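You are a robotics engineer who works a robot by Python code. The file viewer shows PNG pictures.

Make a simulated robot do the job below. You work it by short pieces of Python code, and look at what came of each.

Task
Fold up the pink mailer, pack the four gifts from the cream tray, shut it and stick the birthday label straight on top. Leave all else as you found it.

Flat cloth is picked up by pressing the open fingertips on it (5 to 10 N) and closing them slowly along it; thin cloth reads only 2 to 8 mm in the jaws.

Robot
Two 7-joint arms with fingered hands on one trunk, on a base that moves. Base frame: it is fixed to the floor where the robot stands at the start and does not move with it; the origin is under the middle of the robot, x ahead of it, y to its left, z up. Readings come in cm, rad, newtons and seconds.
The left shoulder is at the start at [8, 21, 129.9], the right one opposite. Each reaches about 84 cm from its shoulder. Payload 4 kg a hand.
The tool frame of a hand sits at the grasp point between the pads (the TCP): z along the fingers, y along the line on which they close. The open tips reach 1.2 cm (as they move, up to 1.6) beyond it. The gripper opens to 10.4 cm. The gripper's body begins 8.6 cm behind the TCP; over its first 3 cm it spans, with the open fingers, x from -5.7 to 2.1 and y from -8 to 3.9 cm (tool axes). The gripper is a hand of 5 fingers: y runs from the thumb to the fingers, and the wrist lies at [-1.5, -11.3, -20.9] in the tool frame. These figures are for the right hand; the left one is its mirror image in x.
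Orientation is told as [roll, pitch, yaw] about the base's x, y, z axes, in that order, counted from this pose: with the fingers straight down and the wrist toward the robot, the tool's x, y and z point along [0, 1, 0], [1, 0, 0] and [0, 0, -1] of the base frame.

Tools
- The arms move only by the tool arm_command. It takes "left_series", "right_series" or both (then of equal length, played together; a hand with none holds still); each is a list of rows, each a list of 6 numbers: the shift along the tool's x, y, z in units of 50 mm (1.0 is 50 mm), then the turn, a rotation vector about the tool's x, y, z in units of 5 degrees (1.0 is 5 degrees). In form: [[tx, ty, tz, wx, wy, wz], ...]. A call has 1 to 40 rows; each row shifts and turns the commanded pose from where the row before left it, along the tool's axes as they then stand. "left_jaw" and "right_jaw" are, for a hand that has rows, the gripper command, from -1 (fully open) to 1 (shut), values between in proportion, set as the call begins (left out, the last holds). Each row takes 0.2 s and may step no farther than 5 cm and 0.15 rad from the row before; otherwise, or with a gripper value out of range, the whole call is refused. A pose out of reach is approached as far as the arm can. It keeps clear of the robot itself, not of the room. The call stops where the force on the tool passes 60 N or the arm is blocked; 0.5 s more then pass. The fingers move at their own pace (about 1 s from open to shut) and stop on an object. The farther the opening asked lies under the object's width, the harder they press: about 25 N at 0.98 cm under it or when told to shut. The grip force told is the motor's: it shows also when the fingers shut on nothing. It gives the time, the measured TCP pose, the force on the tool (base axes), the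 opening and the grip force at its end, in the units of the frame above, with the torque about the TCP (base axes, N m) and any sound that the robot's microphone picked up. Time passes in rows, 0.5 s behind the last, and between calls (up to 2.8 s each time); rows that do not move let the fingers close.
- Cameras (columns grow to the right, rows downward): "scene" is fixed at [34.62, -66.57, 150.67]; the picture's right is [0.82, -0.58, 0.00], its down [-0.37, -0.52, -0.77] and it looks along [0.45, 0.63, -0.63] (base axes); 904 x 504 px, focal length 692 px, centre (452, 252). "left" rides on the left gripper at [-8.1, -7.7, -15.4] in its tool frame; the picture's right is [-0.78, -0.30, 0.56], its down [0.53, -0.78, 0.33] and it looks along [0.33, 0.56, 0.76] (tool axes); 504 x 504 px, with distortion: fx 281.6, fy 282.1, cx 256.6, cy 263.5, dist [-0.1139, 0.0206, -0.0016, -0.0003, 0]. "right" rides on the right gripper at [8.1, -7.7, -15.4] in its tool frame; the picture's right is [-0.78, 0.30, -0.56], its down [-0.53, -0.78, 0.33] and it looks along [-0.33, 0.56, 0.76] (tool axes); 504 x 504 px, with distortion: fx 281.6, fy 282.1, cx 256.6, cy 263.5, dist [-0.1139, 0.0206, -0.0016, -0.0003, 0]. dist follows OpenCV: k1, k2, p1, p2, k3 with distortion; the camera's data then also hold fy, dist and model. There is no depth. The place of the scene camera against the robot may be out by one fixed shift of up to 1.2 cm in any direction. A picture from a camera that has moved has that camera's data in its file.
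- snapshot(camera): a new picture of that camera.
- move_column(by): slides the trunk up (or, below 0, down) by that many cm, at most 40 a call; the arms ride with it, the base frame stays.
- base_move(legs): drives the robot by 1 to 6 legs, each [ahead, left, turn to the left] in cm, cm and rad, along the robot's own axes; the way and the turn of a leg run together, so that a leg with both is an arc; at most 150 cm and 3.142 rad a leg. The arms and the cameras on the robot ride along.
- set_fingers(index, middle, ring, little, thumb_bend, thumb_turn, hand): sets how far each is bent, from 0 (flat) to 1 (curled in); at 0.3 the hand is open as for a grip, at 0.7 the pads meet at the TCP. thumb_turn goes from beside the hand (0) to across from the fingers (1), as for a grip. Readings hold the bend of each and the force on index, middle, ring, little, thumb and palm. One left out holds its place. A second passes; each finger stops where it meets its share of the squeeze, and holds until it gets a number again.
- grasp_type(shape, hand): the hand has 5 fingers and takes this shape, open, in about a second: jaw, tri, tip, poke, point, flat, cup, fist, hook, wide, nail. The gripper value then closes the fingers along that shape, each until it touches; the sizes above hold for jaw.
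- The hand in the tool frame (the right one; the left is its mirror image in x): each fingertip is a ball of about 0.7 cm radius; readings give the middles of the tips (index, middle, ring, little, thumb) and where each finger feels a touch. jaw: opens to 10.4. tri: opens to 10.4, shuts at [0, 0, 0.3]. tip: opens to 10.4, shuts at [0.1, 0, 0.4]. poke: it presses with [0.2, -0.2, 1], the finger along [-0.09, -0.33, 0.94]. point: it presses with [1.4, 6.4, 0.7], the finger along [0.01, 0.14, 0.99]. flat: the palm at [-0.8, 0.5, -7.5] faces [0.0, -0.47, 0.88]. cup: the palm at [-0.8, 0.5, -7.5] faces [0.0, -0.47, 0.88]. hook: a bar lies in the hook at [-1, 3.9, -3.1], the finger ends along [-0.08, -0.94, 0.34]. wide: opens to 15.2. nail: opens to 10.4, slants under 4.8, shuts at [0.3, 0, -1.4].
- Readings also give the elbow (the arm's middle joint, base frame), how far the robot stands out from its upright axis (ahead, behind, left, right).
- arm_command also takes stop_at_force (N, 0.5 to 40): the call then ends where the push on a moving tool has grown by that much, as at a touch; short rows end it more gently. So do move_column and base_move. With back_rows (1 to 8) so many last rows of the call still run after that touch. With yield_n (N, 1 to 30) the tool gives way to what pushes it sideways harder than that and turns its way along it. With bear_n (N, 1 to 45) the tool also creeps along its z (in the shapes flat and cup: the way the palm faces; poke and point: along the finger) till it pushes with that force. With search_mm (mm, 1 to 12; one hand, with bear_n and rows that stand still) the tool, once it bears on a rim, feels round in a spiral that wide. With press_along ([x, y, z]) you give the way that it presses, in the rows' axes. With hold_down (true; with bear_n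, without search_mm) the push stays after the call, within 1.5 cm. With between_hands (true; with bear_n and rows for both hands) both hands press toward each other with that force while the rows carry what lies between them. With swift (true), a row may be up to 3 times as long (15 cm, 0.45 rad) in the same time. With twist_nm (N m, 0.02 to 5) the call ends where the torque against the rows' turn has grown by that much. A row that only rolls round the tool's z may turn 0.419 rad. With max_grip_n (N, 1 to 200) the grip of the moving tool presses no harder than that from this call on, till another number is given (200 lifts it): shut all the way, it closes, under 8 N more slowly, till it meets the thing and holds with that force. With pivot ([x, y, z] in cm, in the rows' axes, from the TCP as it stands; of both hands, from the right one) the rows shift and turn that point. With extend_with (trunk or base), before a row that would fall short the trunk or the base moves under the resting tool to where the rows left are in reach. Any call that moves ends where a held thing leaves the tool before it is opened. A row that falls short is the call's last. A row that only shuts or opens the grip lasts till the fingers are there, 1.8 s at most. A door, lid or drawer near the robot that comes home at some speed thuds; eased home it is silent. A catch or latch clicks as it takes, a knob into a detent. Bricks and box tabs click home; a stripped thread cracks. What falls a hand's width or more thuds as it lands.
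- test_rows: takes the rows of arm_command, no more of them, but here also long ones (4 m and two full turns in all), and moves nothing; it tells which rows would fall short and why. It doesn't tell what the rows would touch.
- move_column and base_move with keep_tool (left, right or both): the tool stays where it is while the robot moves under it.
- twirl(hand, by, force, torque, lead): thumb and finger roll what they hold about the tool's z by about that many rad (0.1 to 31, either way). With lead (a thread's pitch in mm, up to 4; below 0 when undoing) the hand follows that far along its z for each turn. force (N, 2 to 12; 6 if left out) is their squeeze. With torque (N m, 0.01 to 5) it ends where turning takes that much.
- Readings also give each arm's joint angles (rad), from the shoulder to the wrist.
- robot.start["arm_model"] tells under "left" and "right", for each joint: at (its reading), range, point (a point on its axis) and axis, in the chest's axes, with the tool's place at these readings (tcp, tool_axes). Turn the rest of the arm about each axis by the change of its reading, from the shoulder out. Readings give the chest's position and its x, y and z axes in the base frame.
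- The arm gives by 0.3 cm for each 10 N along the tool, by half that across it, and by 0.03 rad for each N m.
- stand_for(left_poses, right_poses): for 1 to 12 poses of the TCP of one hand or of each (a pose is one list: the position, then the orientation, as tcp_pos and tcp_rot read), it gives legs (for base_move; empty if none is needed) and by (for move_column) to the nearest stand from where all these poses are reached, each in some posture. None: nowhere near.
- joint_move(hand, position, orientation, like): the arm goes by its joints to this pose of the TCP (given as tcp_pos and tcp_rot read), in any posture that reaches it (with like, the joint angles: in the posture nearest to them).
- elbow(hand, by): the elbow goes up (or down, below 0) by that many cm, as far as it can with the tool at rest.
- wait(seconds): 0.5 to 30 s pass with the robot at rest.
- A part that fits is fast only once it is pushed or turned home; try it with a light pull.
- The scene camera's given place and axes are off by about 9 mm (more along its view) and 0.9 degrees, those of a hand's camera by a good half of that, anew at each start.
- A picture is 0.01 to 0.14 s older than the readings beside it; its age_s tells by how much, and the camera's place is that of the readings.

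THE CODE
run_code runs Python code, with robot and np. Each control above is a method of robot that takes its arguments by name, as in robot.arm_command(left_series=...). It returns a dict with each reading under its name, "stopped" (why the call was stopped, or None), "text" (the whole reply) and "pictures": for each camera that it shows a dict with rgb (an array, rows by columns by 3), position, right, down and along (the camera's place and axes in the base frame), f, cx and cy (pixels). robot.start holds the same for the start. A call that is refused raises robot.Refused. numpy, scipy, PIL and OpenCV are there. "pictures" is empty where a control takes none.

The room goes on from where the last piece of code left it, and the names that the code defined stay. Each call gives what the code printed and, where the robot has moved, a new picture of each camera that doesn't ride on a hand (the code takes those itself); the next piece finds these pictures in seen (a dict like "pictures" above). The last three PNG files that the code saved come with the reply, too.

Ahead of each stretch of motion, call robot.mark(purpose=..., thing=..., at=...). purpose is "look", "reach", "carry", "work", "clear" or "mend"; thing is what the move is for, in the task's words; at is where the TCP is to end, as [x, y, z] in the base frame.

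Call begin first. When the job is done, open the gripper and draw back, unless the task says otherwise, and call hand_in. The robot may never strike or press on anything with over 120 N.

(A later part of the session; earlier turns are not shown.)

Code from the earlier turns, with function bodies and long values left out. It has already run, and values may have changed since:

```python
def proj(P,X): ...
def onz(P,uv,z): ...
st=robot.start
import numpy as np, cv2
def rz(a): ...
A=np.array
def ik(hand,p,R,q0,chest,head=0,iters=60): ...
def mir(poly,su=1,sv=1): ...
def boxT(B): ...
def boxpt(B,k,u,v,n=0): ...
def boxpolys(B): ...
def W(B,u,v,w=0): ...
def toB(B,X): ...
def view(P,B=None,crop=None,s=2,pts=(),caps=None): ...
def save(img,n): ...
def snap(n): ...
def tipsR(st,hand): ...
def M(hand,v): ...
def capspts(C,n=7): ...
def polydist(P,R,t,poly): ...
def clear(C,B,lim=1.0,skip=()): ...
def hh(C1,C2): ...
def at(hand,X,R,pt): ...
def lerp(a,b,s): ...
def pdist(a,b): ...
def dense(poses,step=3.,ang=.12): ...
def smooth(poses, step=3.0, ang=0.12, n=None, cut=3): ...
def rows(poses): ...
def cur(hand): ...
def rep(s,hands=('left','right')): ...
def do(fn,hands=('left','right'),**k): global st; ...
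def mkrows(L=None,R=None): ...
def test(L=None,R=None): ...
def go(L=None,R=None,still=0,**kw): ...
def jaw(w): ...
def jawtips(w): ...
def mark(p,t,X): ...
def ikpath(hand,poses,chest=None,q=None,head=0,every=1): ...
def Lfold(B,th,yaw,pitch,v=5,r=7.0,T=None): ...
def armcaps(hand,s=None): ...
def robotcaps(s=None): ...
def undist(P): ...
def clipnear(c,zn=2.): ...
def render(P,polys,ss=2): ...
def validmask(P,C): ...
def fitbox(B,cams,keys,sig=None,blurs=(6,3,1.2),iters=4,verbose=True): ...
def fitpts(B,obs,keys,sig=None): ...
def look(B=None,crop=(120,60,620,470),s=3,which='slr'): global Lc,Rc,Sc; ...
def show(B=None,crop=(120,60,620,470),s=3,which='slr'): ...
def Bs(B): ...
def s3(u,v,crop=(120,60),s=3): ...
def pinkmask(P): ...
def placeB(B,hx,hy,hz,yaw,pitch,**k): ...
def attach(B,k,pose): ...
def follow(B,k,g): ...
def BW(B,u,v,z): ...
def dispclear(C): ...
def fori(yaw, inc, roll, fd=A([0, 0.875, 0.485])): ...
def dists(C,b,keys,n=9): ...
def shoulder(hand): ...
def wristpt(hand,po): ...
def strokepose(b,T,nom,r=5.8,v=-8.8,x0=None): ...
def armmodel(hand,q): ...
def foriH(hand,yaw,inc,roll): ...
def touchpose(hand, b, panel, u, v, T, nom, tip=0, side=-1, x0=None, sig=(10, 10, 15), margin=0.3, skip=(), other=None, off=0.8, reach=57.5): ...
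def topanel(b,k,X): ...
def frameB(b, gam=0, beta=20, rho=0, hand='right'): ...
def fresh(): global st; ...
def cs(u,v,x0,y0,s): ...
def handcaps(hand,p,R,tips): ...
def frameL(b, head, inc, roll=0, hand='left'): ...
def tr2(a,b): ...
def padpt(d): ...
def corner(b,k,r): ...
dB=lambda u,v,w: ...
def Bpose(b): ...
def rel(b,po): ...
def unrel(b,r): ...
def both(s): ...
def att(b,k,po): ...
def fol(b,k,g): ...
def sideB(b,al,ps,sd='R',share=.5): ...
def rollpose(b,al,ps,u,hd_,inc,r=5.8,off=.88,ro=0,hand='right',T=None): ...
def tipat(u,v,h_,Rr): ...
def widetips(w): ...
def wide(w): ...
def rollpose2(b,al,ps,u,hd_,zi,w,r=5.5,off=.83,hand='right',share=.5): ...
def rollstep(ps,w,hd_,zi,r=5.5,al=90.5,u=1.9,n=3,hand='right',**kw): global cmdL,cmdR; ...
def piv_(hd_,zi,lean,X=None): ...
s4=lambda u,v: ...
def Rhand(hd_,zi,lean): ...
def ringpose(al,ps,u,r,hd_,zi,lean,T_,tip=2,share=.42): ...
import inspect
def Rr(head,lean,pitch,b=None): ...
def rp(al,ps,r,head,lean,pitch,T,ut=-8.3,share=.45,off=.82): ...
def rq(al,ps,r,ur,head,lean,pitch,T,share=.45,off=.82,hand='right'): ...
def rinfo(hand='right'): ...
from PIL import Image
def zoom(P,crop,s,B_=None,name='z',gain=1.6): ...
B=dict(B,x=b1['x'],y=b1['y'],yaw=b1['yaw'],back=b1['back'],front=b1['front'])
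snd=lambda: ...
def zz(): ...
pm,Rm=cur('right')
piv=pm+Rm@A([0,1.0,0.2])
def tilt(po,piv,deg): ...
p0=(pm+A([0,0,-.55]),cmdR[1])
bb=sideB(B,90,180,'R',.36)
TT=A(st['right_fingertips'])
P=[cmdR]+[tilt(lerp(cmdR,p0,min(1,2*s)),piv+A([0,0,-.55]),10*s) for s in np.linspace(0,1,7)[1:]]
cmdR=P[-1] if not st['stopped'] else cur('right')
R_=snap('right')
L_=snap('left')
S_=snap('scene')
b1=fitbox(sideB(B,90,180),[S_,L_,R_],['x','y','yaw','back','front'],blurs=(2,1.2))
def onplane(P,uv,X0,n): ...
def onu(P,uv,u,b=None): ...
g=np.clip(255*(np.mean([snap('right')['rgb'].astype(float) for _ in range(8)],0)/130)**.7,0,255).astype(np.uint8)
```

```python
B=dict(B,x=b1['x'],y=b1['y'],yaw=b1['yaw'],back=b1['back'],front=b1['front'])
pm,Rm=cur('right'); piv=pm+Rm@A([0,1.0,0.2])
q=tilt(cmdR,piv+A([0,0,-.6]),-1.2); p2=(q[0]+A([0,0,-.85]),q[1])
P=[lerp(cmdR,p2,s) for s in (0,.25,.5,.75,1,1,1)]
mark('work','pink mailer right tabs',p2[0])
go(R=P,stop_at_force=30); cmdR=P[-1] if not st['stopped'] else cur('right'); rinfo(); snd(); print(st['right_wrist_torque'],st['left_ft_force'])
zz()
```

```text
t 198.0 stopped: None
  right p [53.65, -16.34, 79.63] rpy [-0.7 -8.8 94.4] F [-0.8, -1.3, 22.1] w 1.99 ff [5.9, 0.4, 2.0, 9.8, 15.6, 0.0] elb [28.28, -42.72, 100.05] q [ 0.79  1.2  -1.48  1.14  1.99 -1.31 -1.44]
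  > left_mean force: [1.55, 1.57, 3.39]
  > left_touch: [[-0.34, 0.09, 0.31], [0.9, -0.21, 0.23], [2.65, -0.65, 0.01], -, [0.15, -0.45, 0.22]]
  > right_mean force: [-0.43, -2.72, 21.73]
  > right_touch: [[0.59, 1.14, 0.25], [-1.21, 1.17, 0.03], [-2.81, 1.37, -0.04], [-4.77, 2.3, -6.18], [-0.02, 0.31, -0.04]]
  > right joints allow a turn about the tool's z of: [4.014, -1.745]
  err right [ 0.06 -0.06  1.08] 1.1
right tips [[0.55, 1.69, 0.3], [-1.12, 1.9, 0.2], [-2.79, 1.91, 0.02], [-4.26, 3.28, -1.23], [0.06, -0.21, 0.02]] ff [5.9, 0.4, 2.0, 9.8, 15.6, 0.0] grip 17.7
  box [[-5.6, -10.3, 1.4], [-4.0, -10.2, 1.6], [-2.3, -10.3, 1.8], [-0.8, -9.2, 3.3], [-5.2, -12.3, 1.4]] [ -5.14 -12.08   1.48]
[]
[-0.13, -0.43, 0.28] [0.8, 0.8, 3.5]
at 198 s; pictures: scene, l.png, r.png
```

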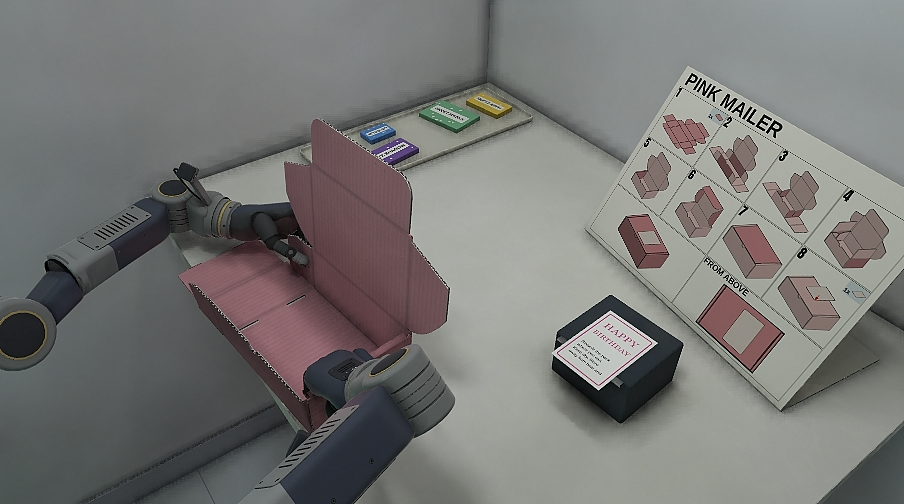

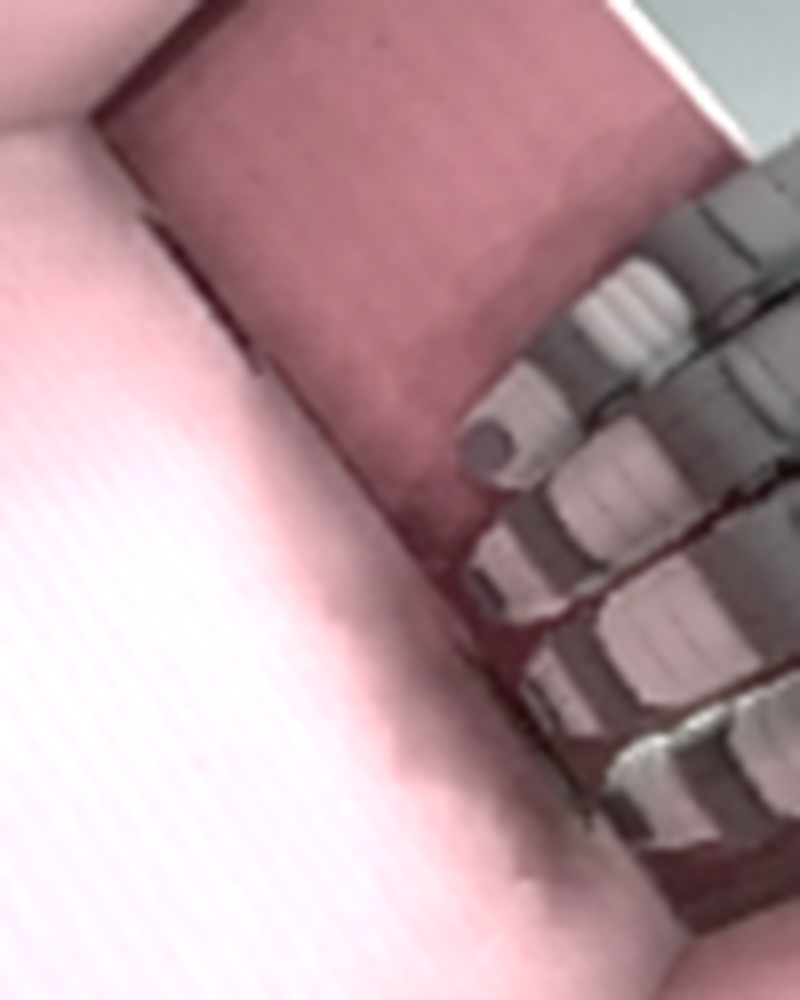

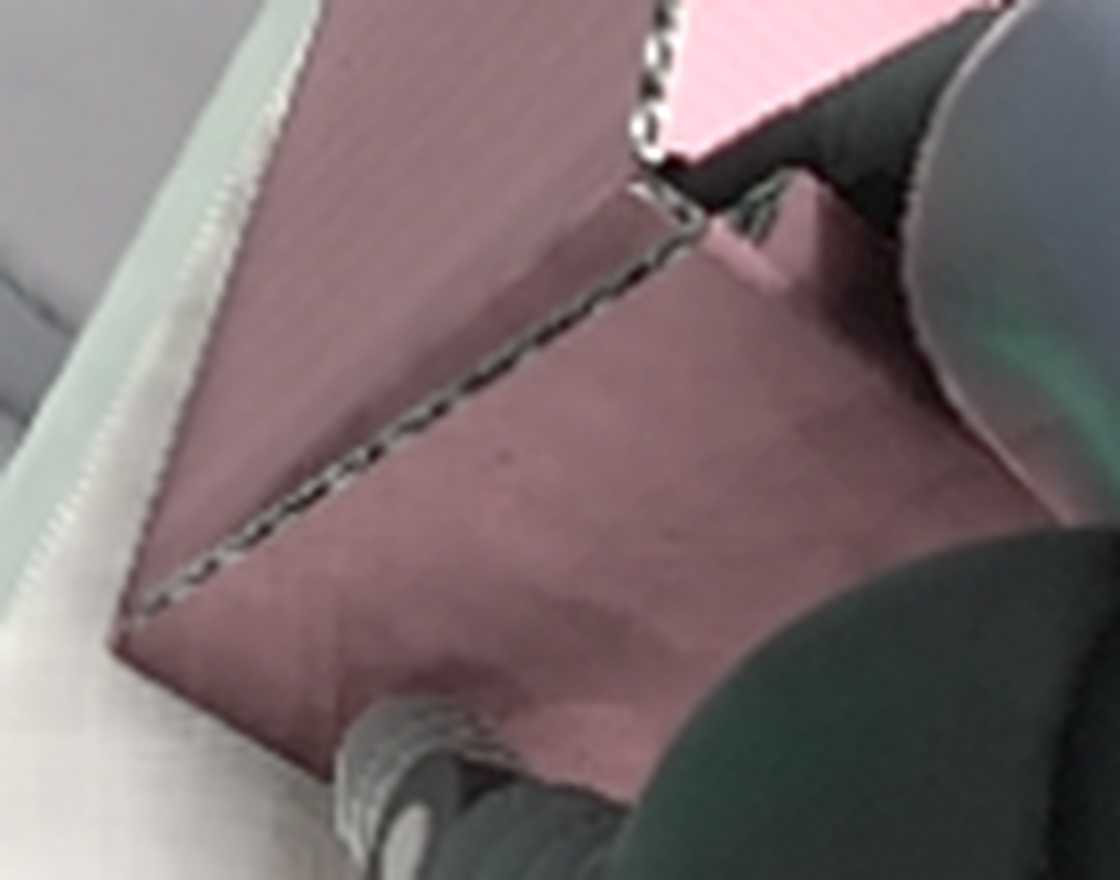

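```python
def avg(n,k=6):
    P=snap(n); P=dict(P,rgb=np.mean([P['rgb'].astype(float)]+[snap(n)['rgb'].astype(float) for _ in range(k-1)],0).astype(np.uint8)); return P
def crop(P,box,s,name,gam=.7,top=130,pts=None):
    g=np.clip(255*(P['rgb'].astype(float)/top)**gam,0,255).astype(np.uint8)
    im=Image.fromarray(g).crop(box).resize((int((box[2]-box[0])*s),int((box[3]-box[1])*s)),Image.BICUBIC)
    if pts is not None:
        from PIL import ImageDraw
        d=ImageDraw.Draw(im)
        for poly in pts:
            q=[((x+.5-box[0])*s,(y+.5-box[1])*s) for x,y in [A(proj(P,X)).ravel()[:2] for X in poly]]
            if len(q)>1: d.line(q,fill=(0,255,255),width=1)
            else: d.ellipse([q[0][0]-3,q[0][1]-3,q[0][0]+3,q[0][1]+3],outline=(0,255,255))
    im.save(name)
R_=avg('right'); L_=avg('left'); S_=avg('scene')
b1=fitbox(sideB(B,90,180),[S_,L_,R_],['x','y','yaw','back','front'],blurs=(2,1.2))
crop(R_,(275,230,325,270),24,'r.png')
sl=[[W(b1,u0+du,v0+dv,.125) for du,dv in((-1.4,-.2),(1.4,-.2),(1.4,.2),(-1.4,.2),(-1.4,-.2))] for u0 in(-3.9,3.9) for v0 in(-10.9,10.9)]
crop(L_,(235,325,465,504),7,'l.png',top=150)
crop(L_,(235,325,465,504),7,'s.png',top=150,pts=sl)
print(np.round(toB(b1,A(L_['position'])),1))
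```

```text
fit {'x': (57.42, 0.03), 'y': (-3.65, 0.02), 'yaw': (6.28, 0.09), 'back': (86.15, 0.1), 'front': (87.8, 0.39)} res 810.0
[-0.2 26.5 15.9]
at 198 s; pictures: r.png, l.png, s.png
```

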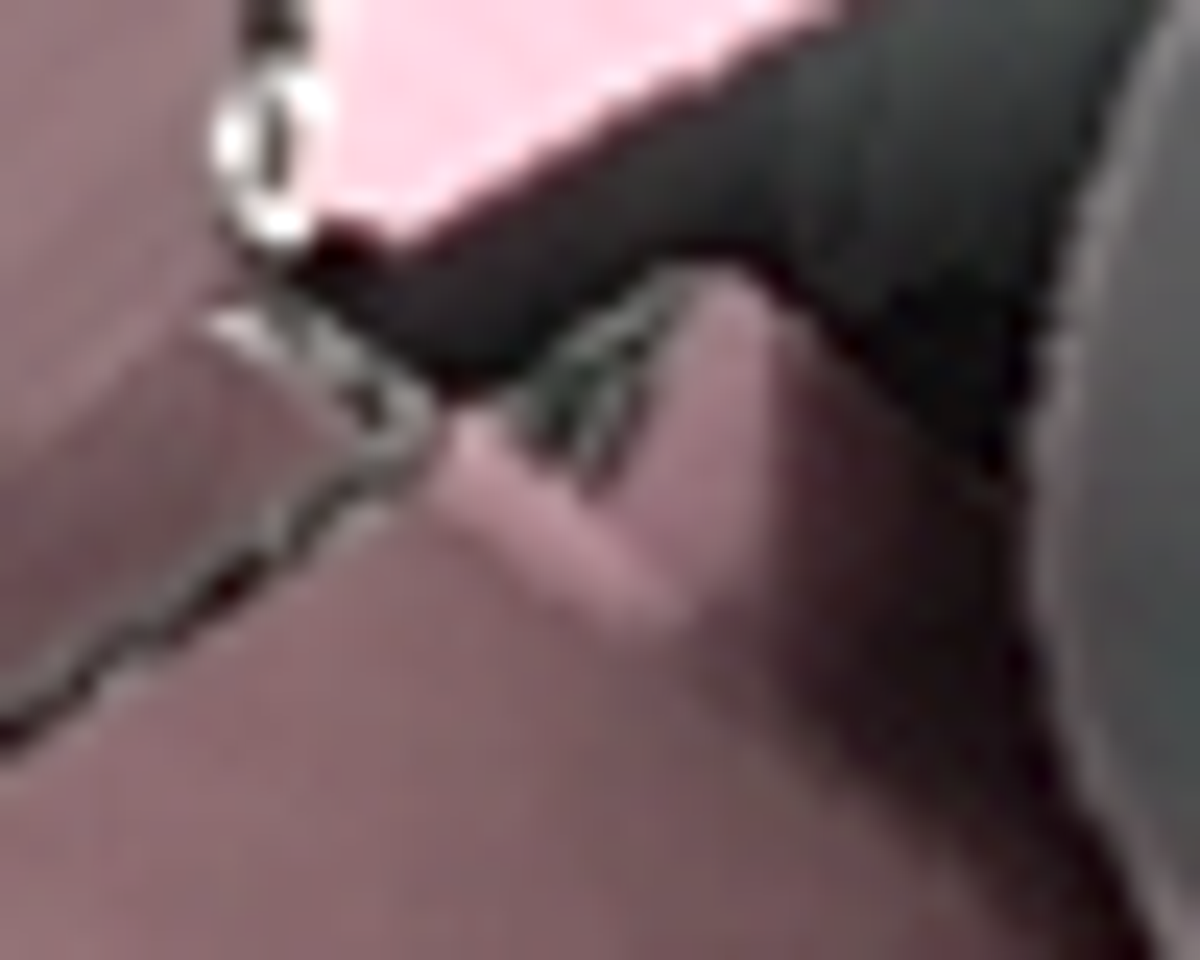

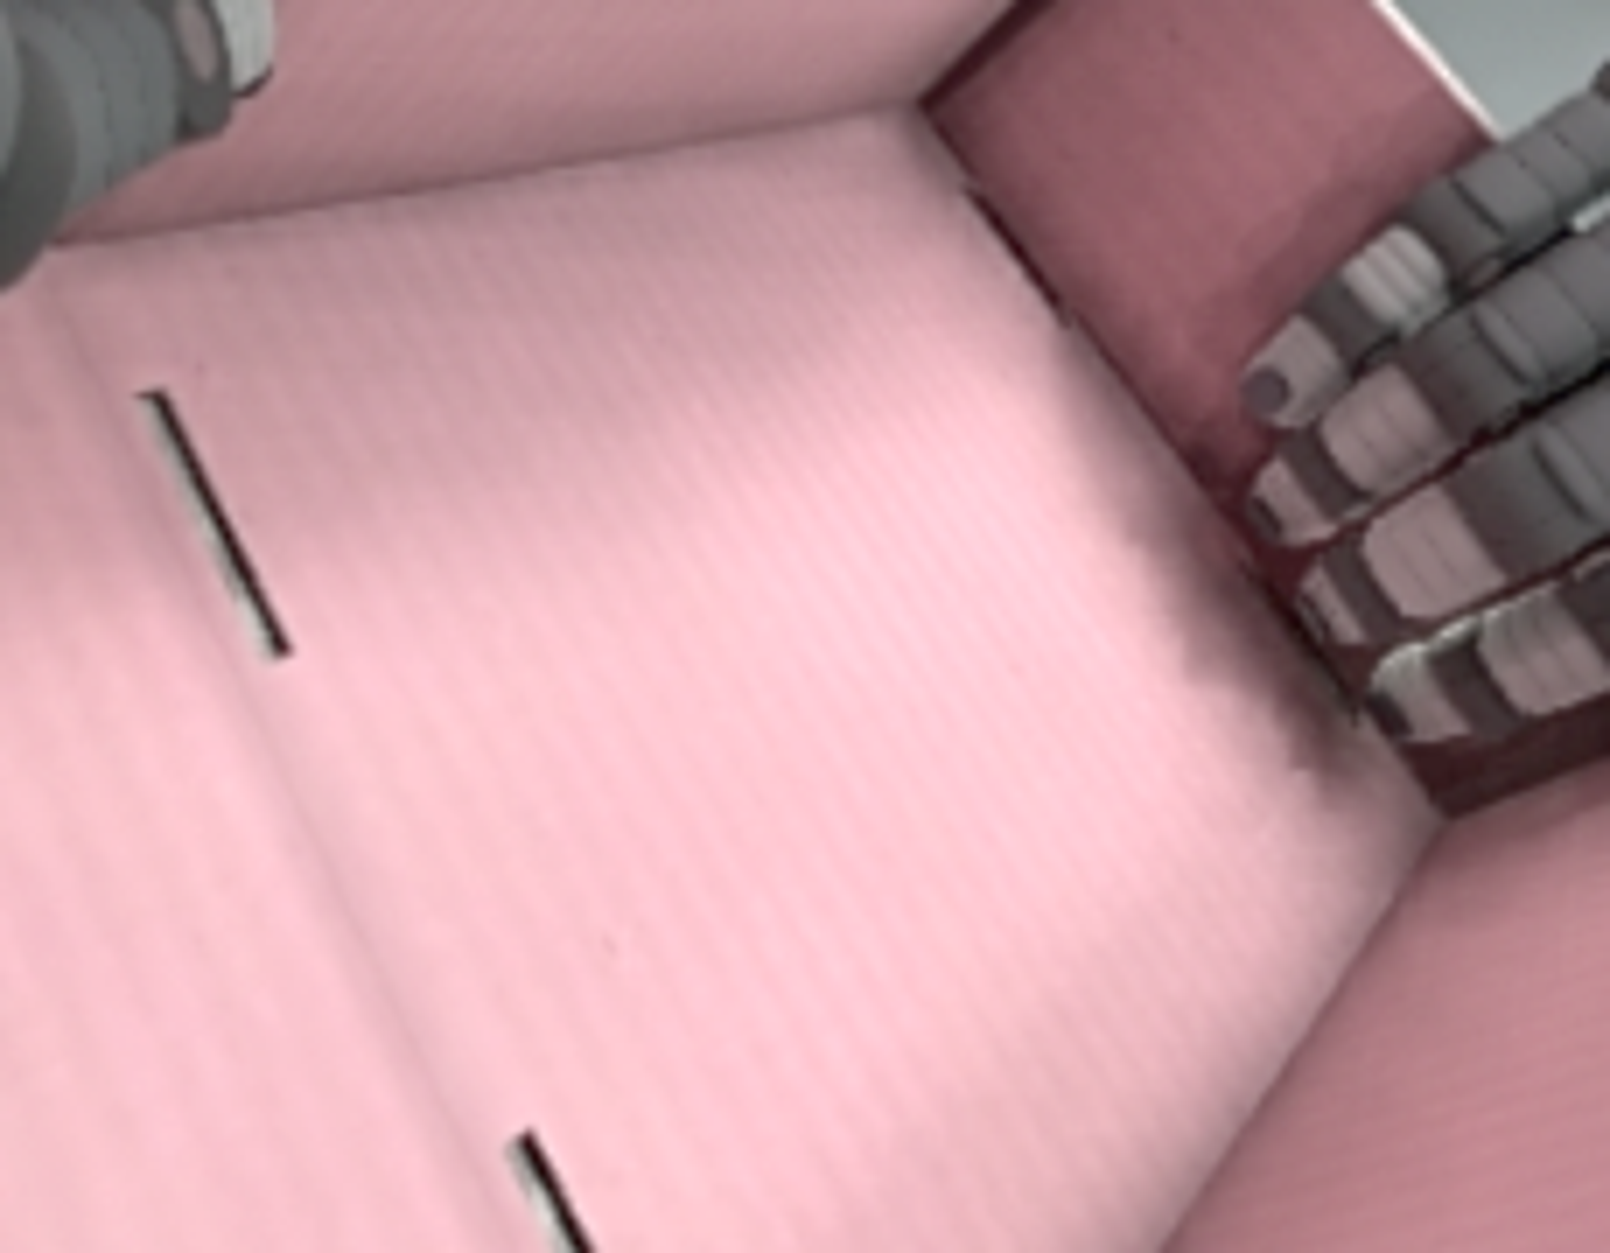

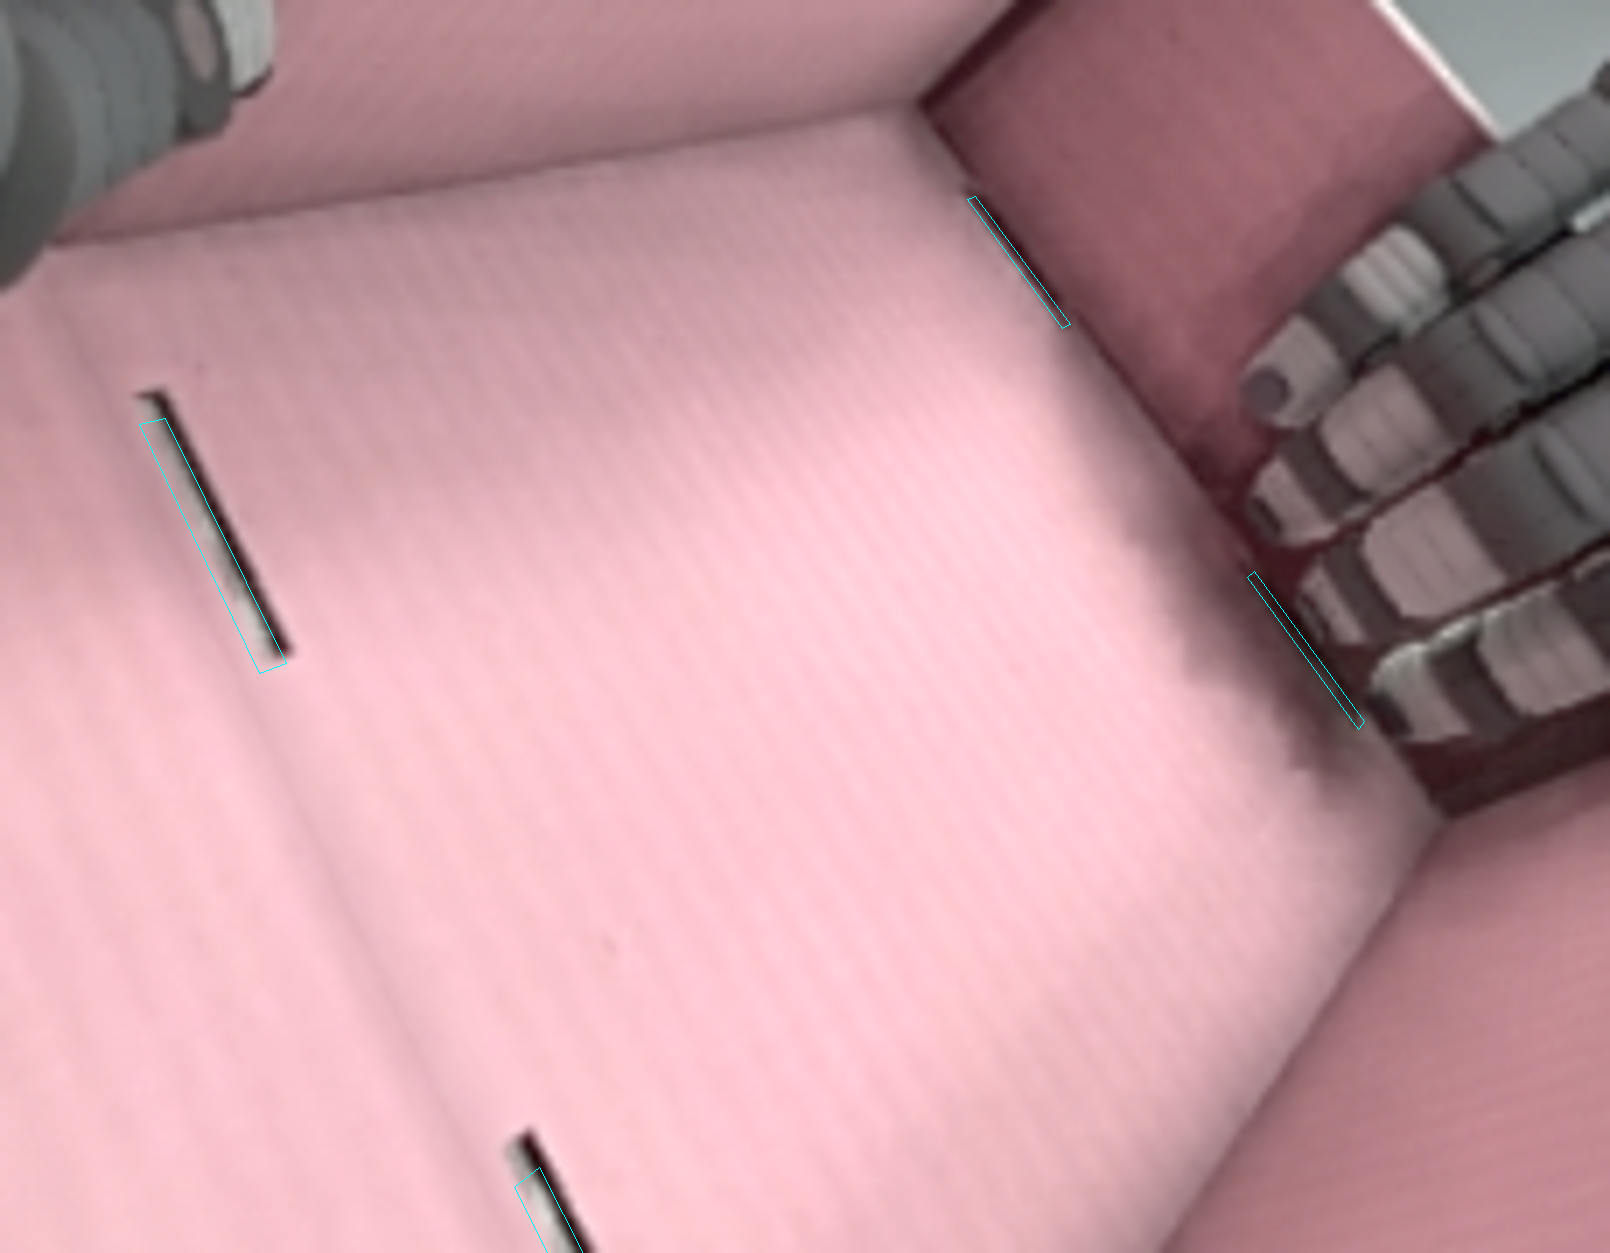

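```python
from scipy.ndimage import map_coordinates
import matplotlib; matplotlib.use('Agg')
import matplotlib.pyplot as plt
def prof(P,b,us,vs,h=.125):
    G=P['rgb'].astype(float).mean(2); out=[]
    for v in vs:
        uv=A([A(proj(P,W(b,u,v,h))).ravel()[:2] for u in us])
        out.append(map_coordinates(G,[uv[:,1],uv[:,0]],order=1).mean())
    return A(out)
vs=np.arange(9.5,13,.025)
fig,ax=plt.subplots(3,2,figsize=(14,11))
for k,(P,nm) in enumerate(((L_,'L'),(S_,'S'),(R_,'R'))):
    ax[k,0].plot(vs,prof(P,b1,np.arange(3.1,5.0,.1),vs)); ax[k,0].set_title(nm+' slot'); ax[k,0].grid()
    ax[k,1].plot(vs,prof(P,b1,np.arange(-1.5,2.0,.1),vs)); ax[k,1].set_title(nm+' crease'); ax[k,1].grid()
plt.tight_layout(); plt.savefig('s.png',dpi=90); plt.close()
```

```text
Traceback (most recent call last):
  File "code134", line 2, in <module>
    import matplotlib; matplotlib.use('Agg')
    ^^^^^^^^^^^^^^^^^
ModuleNotFoundError: No module named 'matplotlib'
at 198 s; pictures: none, as the robot has not moved
```

```python
def prof(P,b,us,vs,h=.125):
    G=P['rgb'].astype(float).mean(2); Cc=P['rgb'][...,0].astype(float)-P['rgb'][...,1]; out=[]
    for v in vs:
        uv=A([A(proj(P,W(b,u,v,h))).ravel()[:2] for u in us])
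        out.append((map_coordinates(G,[uv[:,1],uv[:,0]],order=1).mean(),map_coordinates(Cc,[uv[:,1],uv[:,0]],order=1).mean()))
    return A(out)
vs=np.arange(10.1,12.4,.05)
a=prof(L_,b1,np.arange(3.1,5.0,.1),vs); c=prof(L_,b1,np.arange(2.0,6.0,.1),vs)
a2=prof(S_,b1,np.arange(3.1,5.0,.1),vs); c2=prof(S_,b1,np.arange(-2,2.0,.1),vs)
for i,v in enumerate(vs): print('%.2f L %.0f %.0f crease %.1f | S %.0f %.0f crease %.1f'%(v,a[i,0],a[i,1],c[i,0],a2[i,0],a2[i,1],c2[i,0]))
```

```text
10.10 L 96 36 crease 98.8 | S 88 31 crease 118.5
10.15 L 96 36 crease 99.0 | S 87 31 crease 117.5
10.20 L 96 35 crease 99.5 | S 87 31 crease 116.6
10.25 L 97 35 crease 100.3 | S 87 31 crease 116.0
10.30 L 98 34 crease 101.2 | S 88 30 crease 115.8
10.35 L 99 33 crease 101.6 | S 88 29 crease 116.1
10.40 L 96 30 crease 99.5 | S 88 28 crease 116.8
10.45 L 87 27 crease 92.1 | S 87 27 crease 117.6
10.50 L 68 23 crease 77.8 | S 87 25 crease 118.5
10.55 L 45 18 crease 60.3 | S 89 23 crease 119.2
10.60 L 25 14 crease 45.4 | S 92 21 crease 119.8
10.65 L 16 10 crease 38.8 | S 99 18 crease 120.2
10.70 L 22 7 crease 42.4 | S 107 16 crease 120.3
10.75 L 38 5 crease 54.0 | S 113 14 crease 120.0
10.80 L 57 5 crease 67.9 | S 112 12 crease 119.5
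10.85 L 71 7 crease 78.6 | S 101 10 crease 118.7
10.90 L 79 10 crease 84.9 | S 81 8 crease 117.8
10.95 L 83 15 crease 88.6 | S 58 7 crease 116.8
11.00 L 87 20 crease 91.6 | S 39 6 crease 115.9
11.05 L 90 24 crease 93.8 | S 31 7 crease 115.1
11.10 L 92 28 crease 94.5 | S 36 10 crease 114.3
11.15 L 91 31 crease 93.9 | S 51 13 crease 113.6
11.20 L 90 32 crease 92.8 | S 68 17 crease 112.9
11.25 L 89 33 crease 91.5 | S 82 20 crease 112.1
11.30 L 87 34 crease 90.1 | S 89 22 crease 111.3
11.35 L 86 34 crease 89.0 | S 90 24 crease 110.3
11.40 L 86 34 crease 88.7 | S 88 25 crease 109.0
11.45 L 87 34 crease 89.6 | S 84 27 crease 107.5
11.50 L 88 34 crease 91.1 | S 82 27 crease 105.9
11.55 L 90 34 crease 92.2 | S 80 28 crease 104.8
11.60 L 90 34 crease 93.0 | S 80 29 crease 104.5
11.65 L 91 34 crease 93.6 | S 81 29 crease 105.1
11.70 L 92 35 crease 94.4 | S 83 29 crease 106.3
11.75 L 93 35 crease 95.5 | S 84 29 crease 107.6
11.80 L 94 36 crease 96.8 | S 85 30 crease 108.7
11.85 L 96 36 crease 98.2 | S 85 30 crease 109.6
11.90 L 97 37 crease 99.5 | S 86 30 crease 110.5
11.95 L 98 38 crease 100.6 | S 87 30 crease 111.6
12.00 L 99 38 crease 101.4 | S 88 31 crease 113.3
12.05 L 100 38 crease 101.9 | S 89 31 crease 115.2
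12.10 L 100 39 crease 102.2 | S 90 31 crease 117.3
12.15 L 100 39 crease 102.2 | S 92 32 crease 119.1
12.20 L 100 39 crease 101.8 | S 93 32 crease 120.4
12.25 L 99 39 crease 101.2 | S 93 32 crease 121.3
12.30 L 99 39 crease 100.6 | S 94 33 crease 121.7
12.35 L 98 39 crease 100.0 | S 94 33 crease 121.7
12.40 L 98 38 crease 99.4 | S 93 33 crease 121.3
at 198 s; pictures: none, as the robot has not moved
```

```python
bd=st['right_bend']; print(bd)
mark('work','pink mailer right tabs',cur('right')[0])
do('set_fingers',hands=('right',),hand='right',index=bd[0]-.035,middle=bd[1]-.025,ring=bd[2]-.025)
rinfo(); snd(); print(st['right_bend'],st['right_wrist_torque'],st['left_ft_force'])
zz()
```

```text
[0.64, 0.62, 0.62, 0.52, 0.77, 1.0]
t 199.3 stopped: None
  right p [53.57, -16.3, 79.54] rpy [-1.2 -8.4 94.8] F [0.3, -3.4, 18.2] w 0.68 ff [0.1, 0.0, 3.3, 12.5, 14.3, 0.0] elb [28.43, -42.65, 100.01] q [ 0.79  1.21 -1.49  1.14  1.99 -1.31 -1.45]
  > left_mean force: [1.32, 1.45, 3.05]
  > left_touch: [[-0.4, 0.11, 0.34], [0.86, -0.21, 0.31], [2.6, -0.58, 0.0], -, [0.11, -0.35, 0.19]]
  > right_mean force: [0.21, -2.97, 20.17]
  > right_touch: [-, -, [-2.84, 1.5, -0.04], [-4.85, 2.37, -6.24], [0.1, 0.4, 0.06]]
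right tips [[0.61, 1.98, 0.29], [-1.08, 2.19, 0.24], [-2.84, 1.86, 0.1], [-4.31, 3.49, -1.31], [-0.02, -0.09, -0.17]] ff [0.1, 0.0, 3.3, 12.5, 14.3, 0.0] grip 15.1
  box [[-5.8, -10.0, 1.4], [-4.1, -9.9, 1.5], [-2.3, -10.3, 1.6], [-0.8, -8.9, 3.3], [-5.2, -12.1, 1.5]] [ -5.21 -12.03   1.39]
[]
[0.61, 0.6, 0.61, 0.51, 0.76, 1.0] [-0.22, -0.58, 0.44] [1.3, 1.3, 3.8]
at 199 s; pictures: scene, l.png, r.png
```

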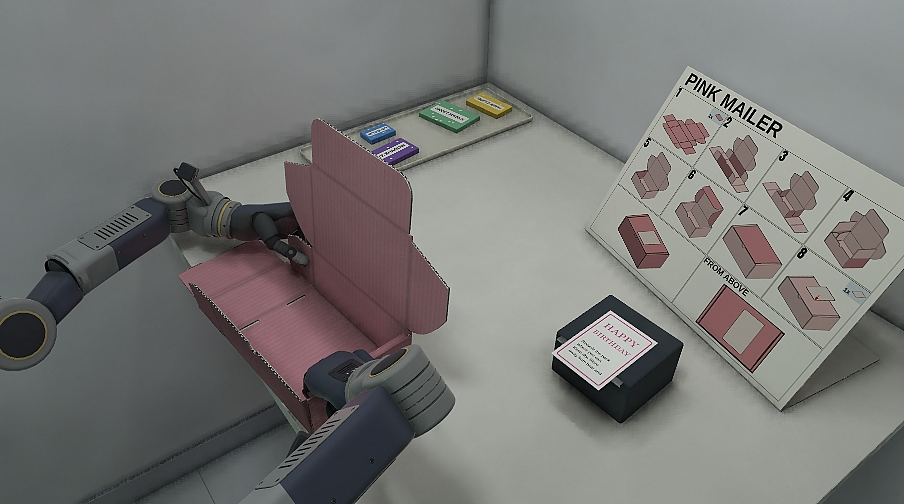

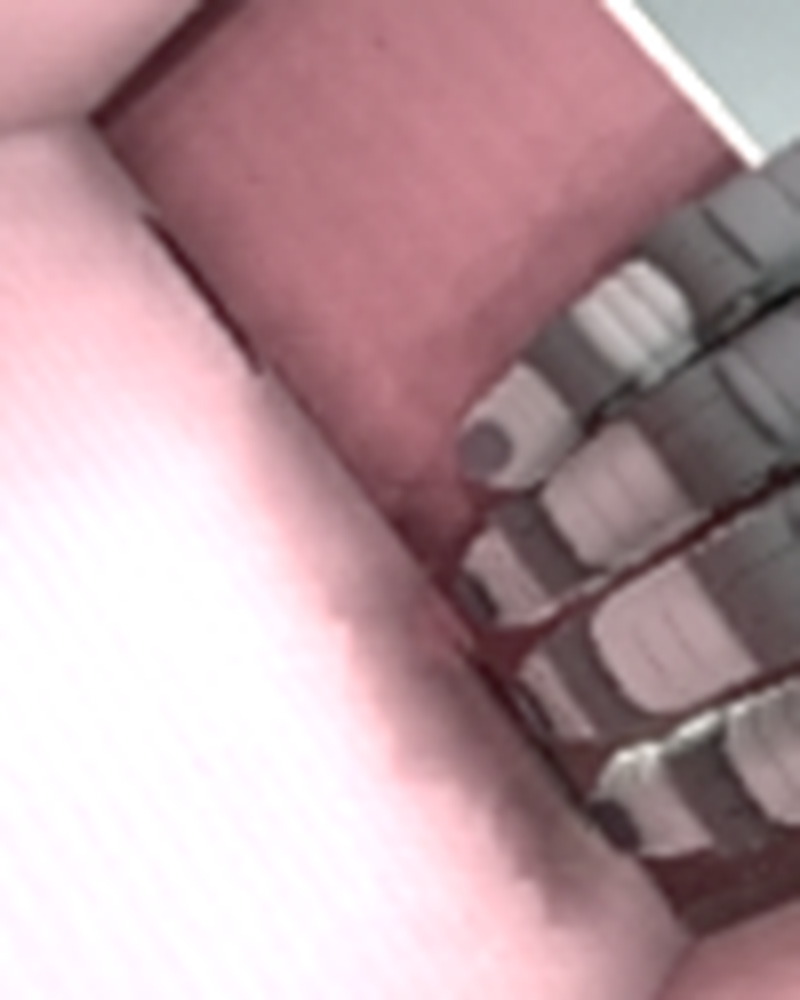

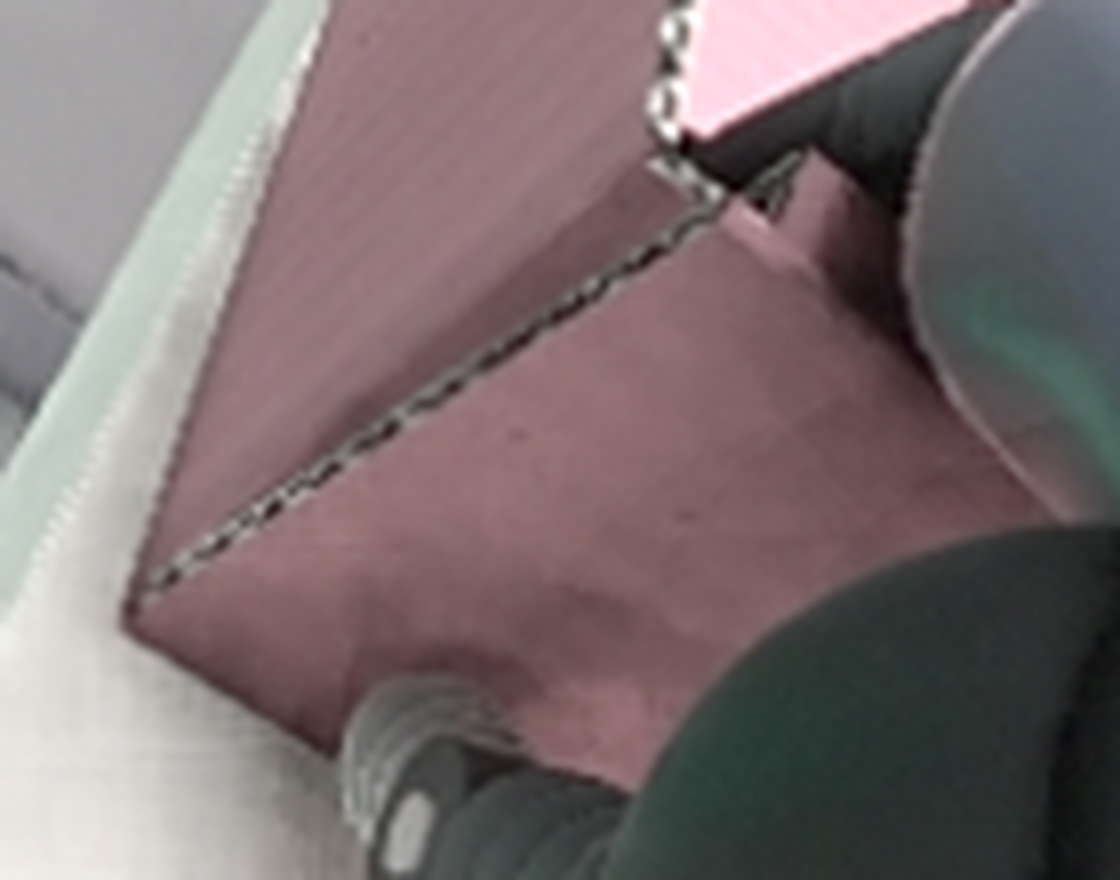

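```python
do('set_fingers',hands=('right',),hand='right',little=0.12)
rinfo(); snd(); print(st['right_bend'],st['right_wrist_torque'],st['left_ft_force'])
zz()
```

```text
t 200.6 stopped: None
  right p [53.54, -16.57, 79.33] rpy [-0.4 -8.7 93.9] F [-1.1, -6.7, 14.5] w 0.58 ff [6.0, 0.0, 4.1, 0.4, 13.6, 0.0] elb [28.31, -42.46, 100.42] q [ 0.8   1.2  -1.49  1.14  1.99 -1.31 -1.44]
  > left_mean force: [0.73, 2.19, 2.94]
  > left_touch: [[-0.38, 0.12, 0.25], [0.83, -0.18, 0.31], [2.63, -0.55, -0.15], -, [0.17, -0.43, 0.12]]
  > right_mean force: [-0.02, -5.13, 16.92]
  > right_touch: [[0.93, 2.39, -6.55], -, [-3.0, 2.55, -6.47], [-4.95, 2.66, -6.54], [0.0, 0.62, -0.11]]
right tips [[0.6, 1.94, 0.34], [-1.11, 2.38, 0.18], [-2.79, 2.24, 0.11], [-4.97, 6.38, -2.5], [-0.01, 0.04, -0.12]] ff [6.0, 0.0, 4.1, 0.4, 13.6, 0.0] grip 11.5
  box [[-5.8, -10.3, 1.1], [-4.1, -10.0, 1.4], [-2.4, -10.2, 1.4], [-0.1, -6.6, 4.7], [-5.3, -12.3, 1.3]] [ -5.27 -12.3    1.18]
[]
[0.6, 0.59, 0.59, 0.2, 0.76, 1.0] [-0.18, -0.19, 0.09] [0.9, 1.9, 3.7]
at 201 s; pictures: scene, l.png, r.png
```

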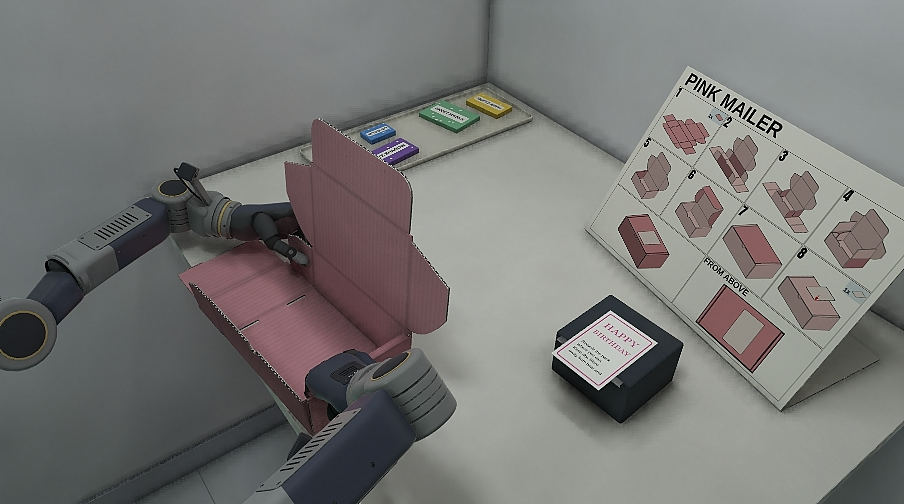

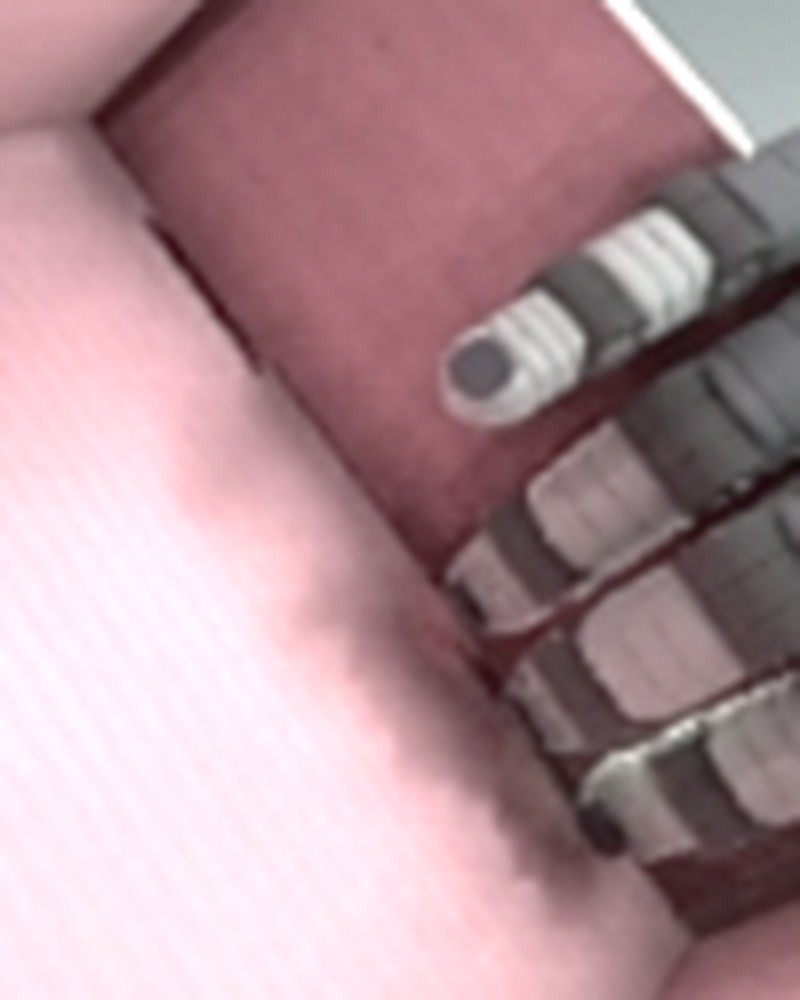

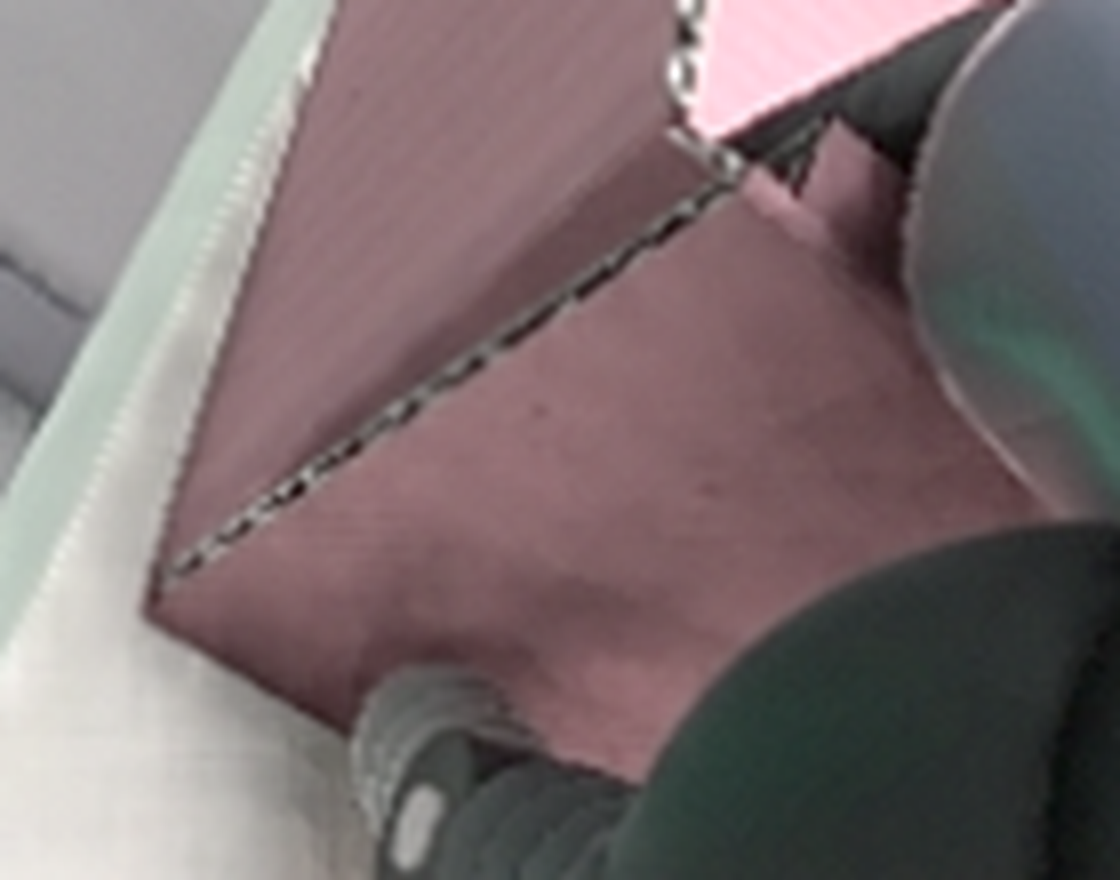

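```python
do('set_fingers',hands=('right',),hand='right',thumb_bend=0.69,index=0.58)
rinfo(); snd(); print(st['right_bend'],st['right_wrist_torque'],st['left_ft_force'])
zz()
```

```text
t 201.9 stopped: None
  right p [53.41, -16.1, 79.25] rpy [ 0.1 -8.8 93.9] F [-0.9, 1.3, 10.3] w 2.22 ff [0.0, 0.6, 0.2, 0.0, 10.6, 0.0] elb [28.27, -42.25, 100.07] q [ 0.79  1.2  -1.49  1.14  2.   -1.31 -1.44]
  > left_mean force: [0.41, 0.59, 2.58]
  > left_touch: [[-1.0, 0.08, 0.38], [0.96, -0.24, 0.18], [2.65, -0.65, -0.08], -, [0.07, -0.45, 0.31]]
  > right_mean force: [-1.25, 2.32, 13.4]
  > right_touch: [-, [-1.19, 1.73, 0.24], -, -, [-0.08, -1.31, 1.03]]
right tips [[0.54, 2.41, 0.42], [-1.11, 2.38, 0.18], [-2.66, 2.44, 0.01], [-4.99, 6.85, -2.95], [-0.34, -1.05, 0.13]] ff [0.0, 0.6, 0.2, 0.0, 10.6, 0.0] grip 6.0
  box [[-5.8, -9.4, 1.1], [-4.1, -9.5, 1.3], [-2.6, -9.5, 1.5], [-0.1, -5.7, 5.1], [-5.1, -12.8, 0.8]] [ -5.35 -11.82   1.1 ]
[]
[0.57, 0.59, 0.58, 0.15, 0.64, 1.0] [-0.07, -0.02, -0.01] [-0.4, -0.7, -0.6]
at 203 s; pictures: scene, l.png, r.png
```

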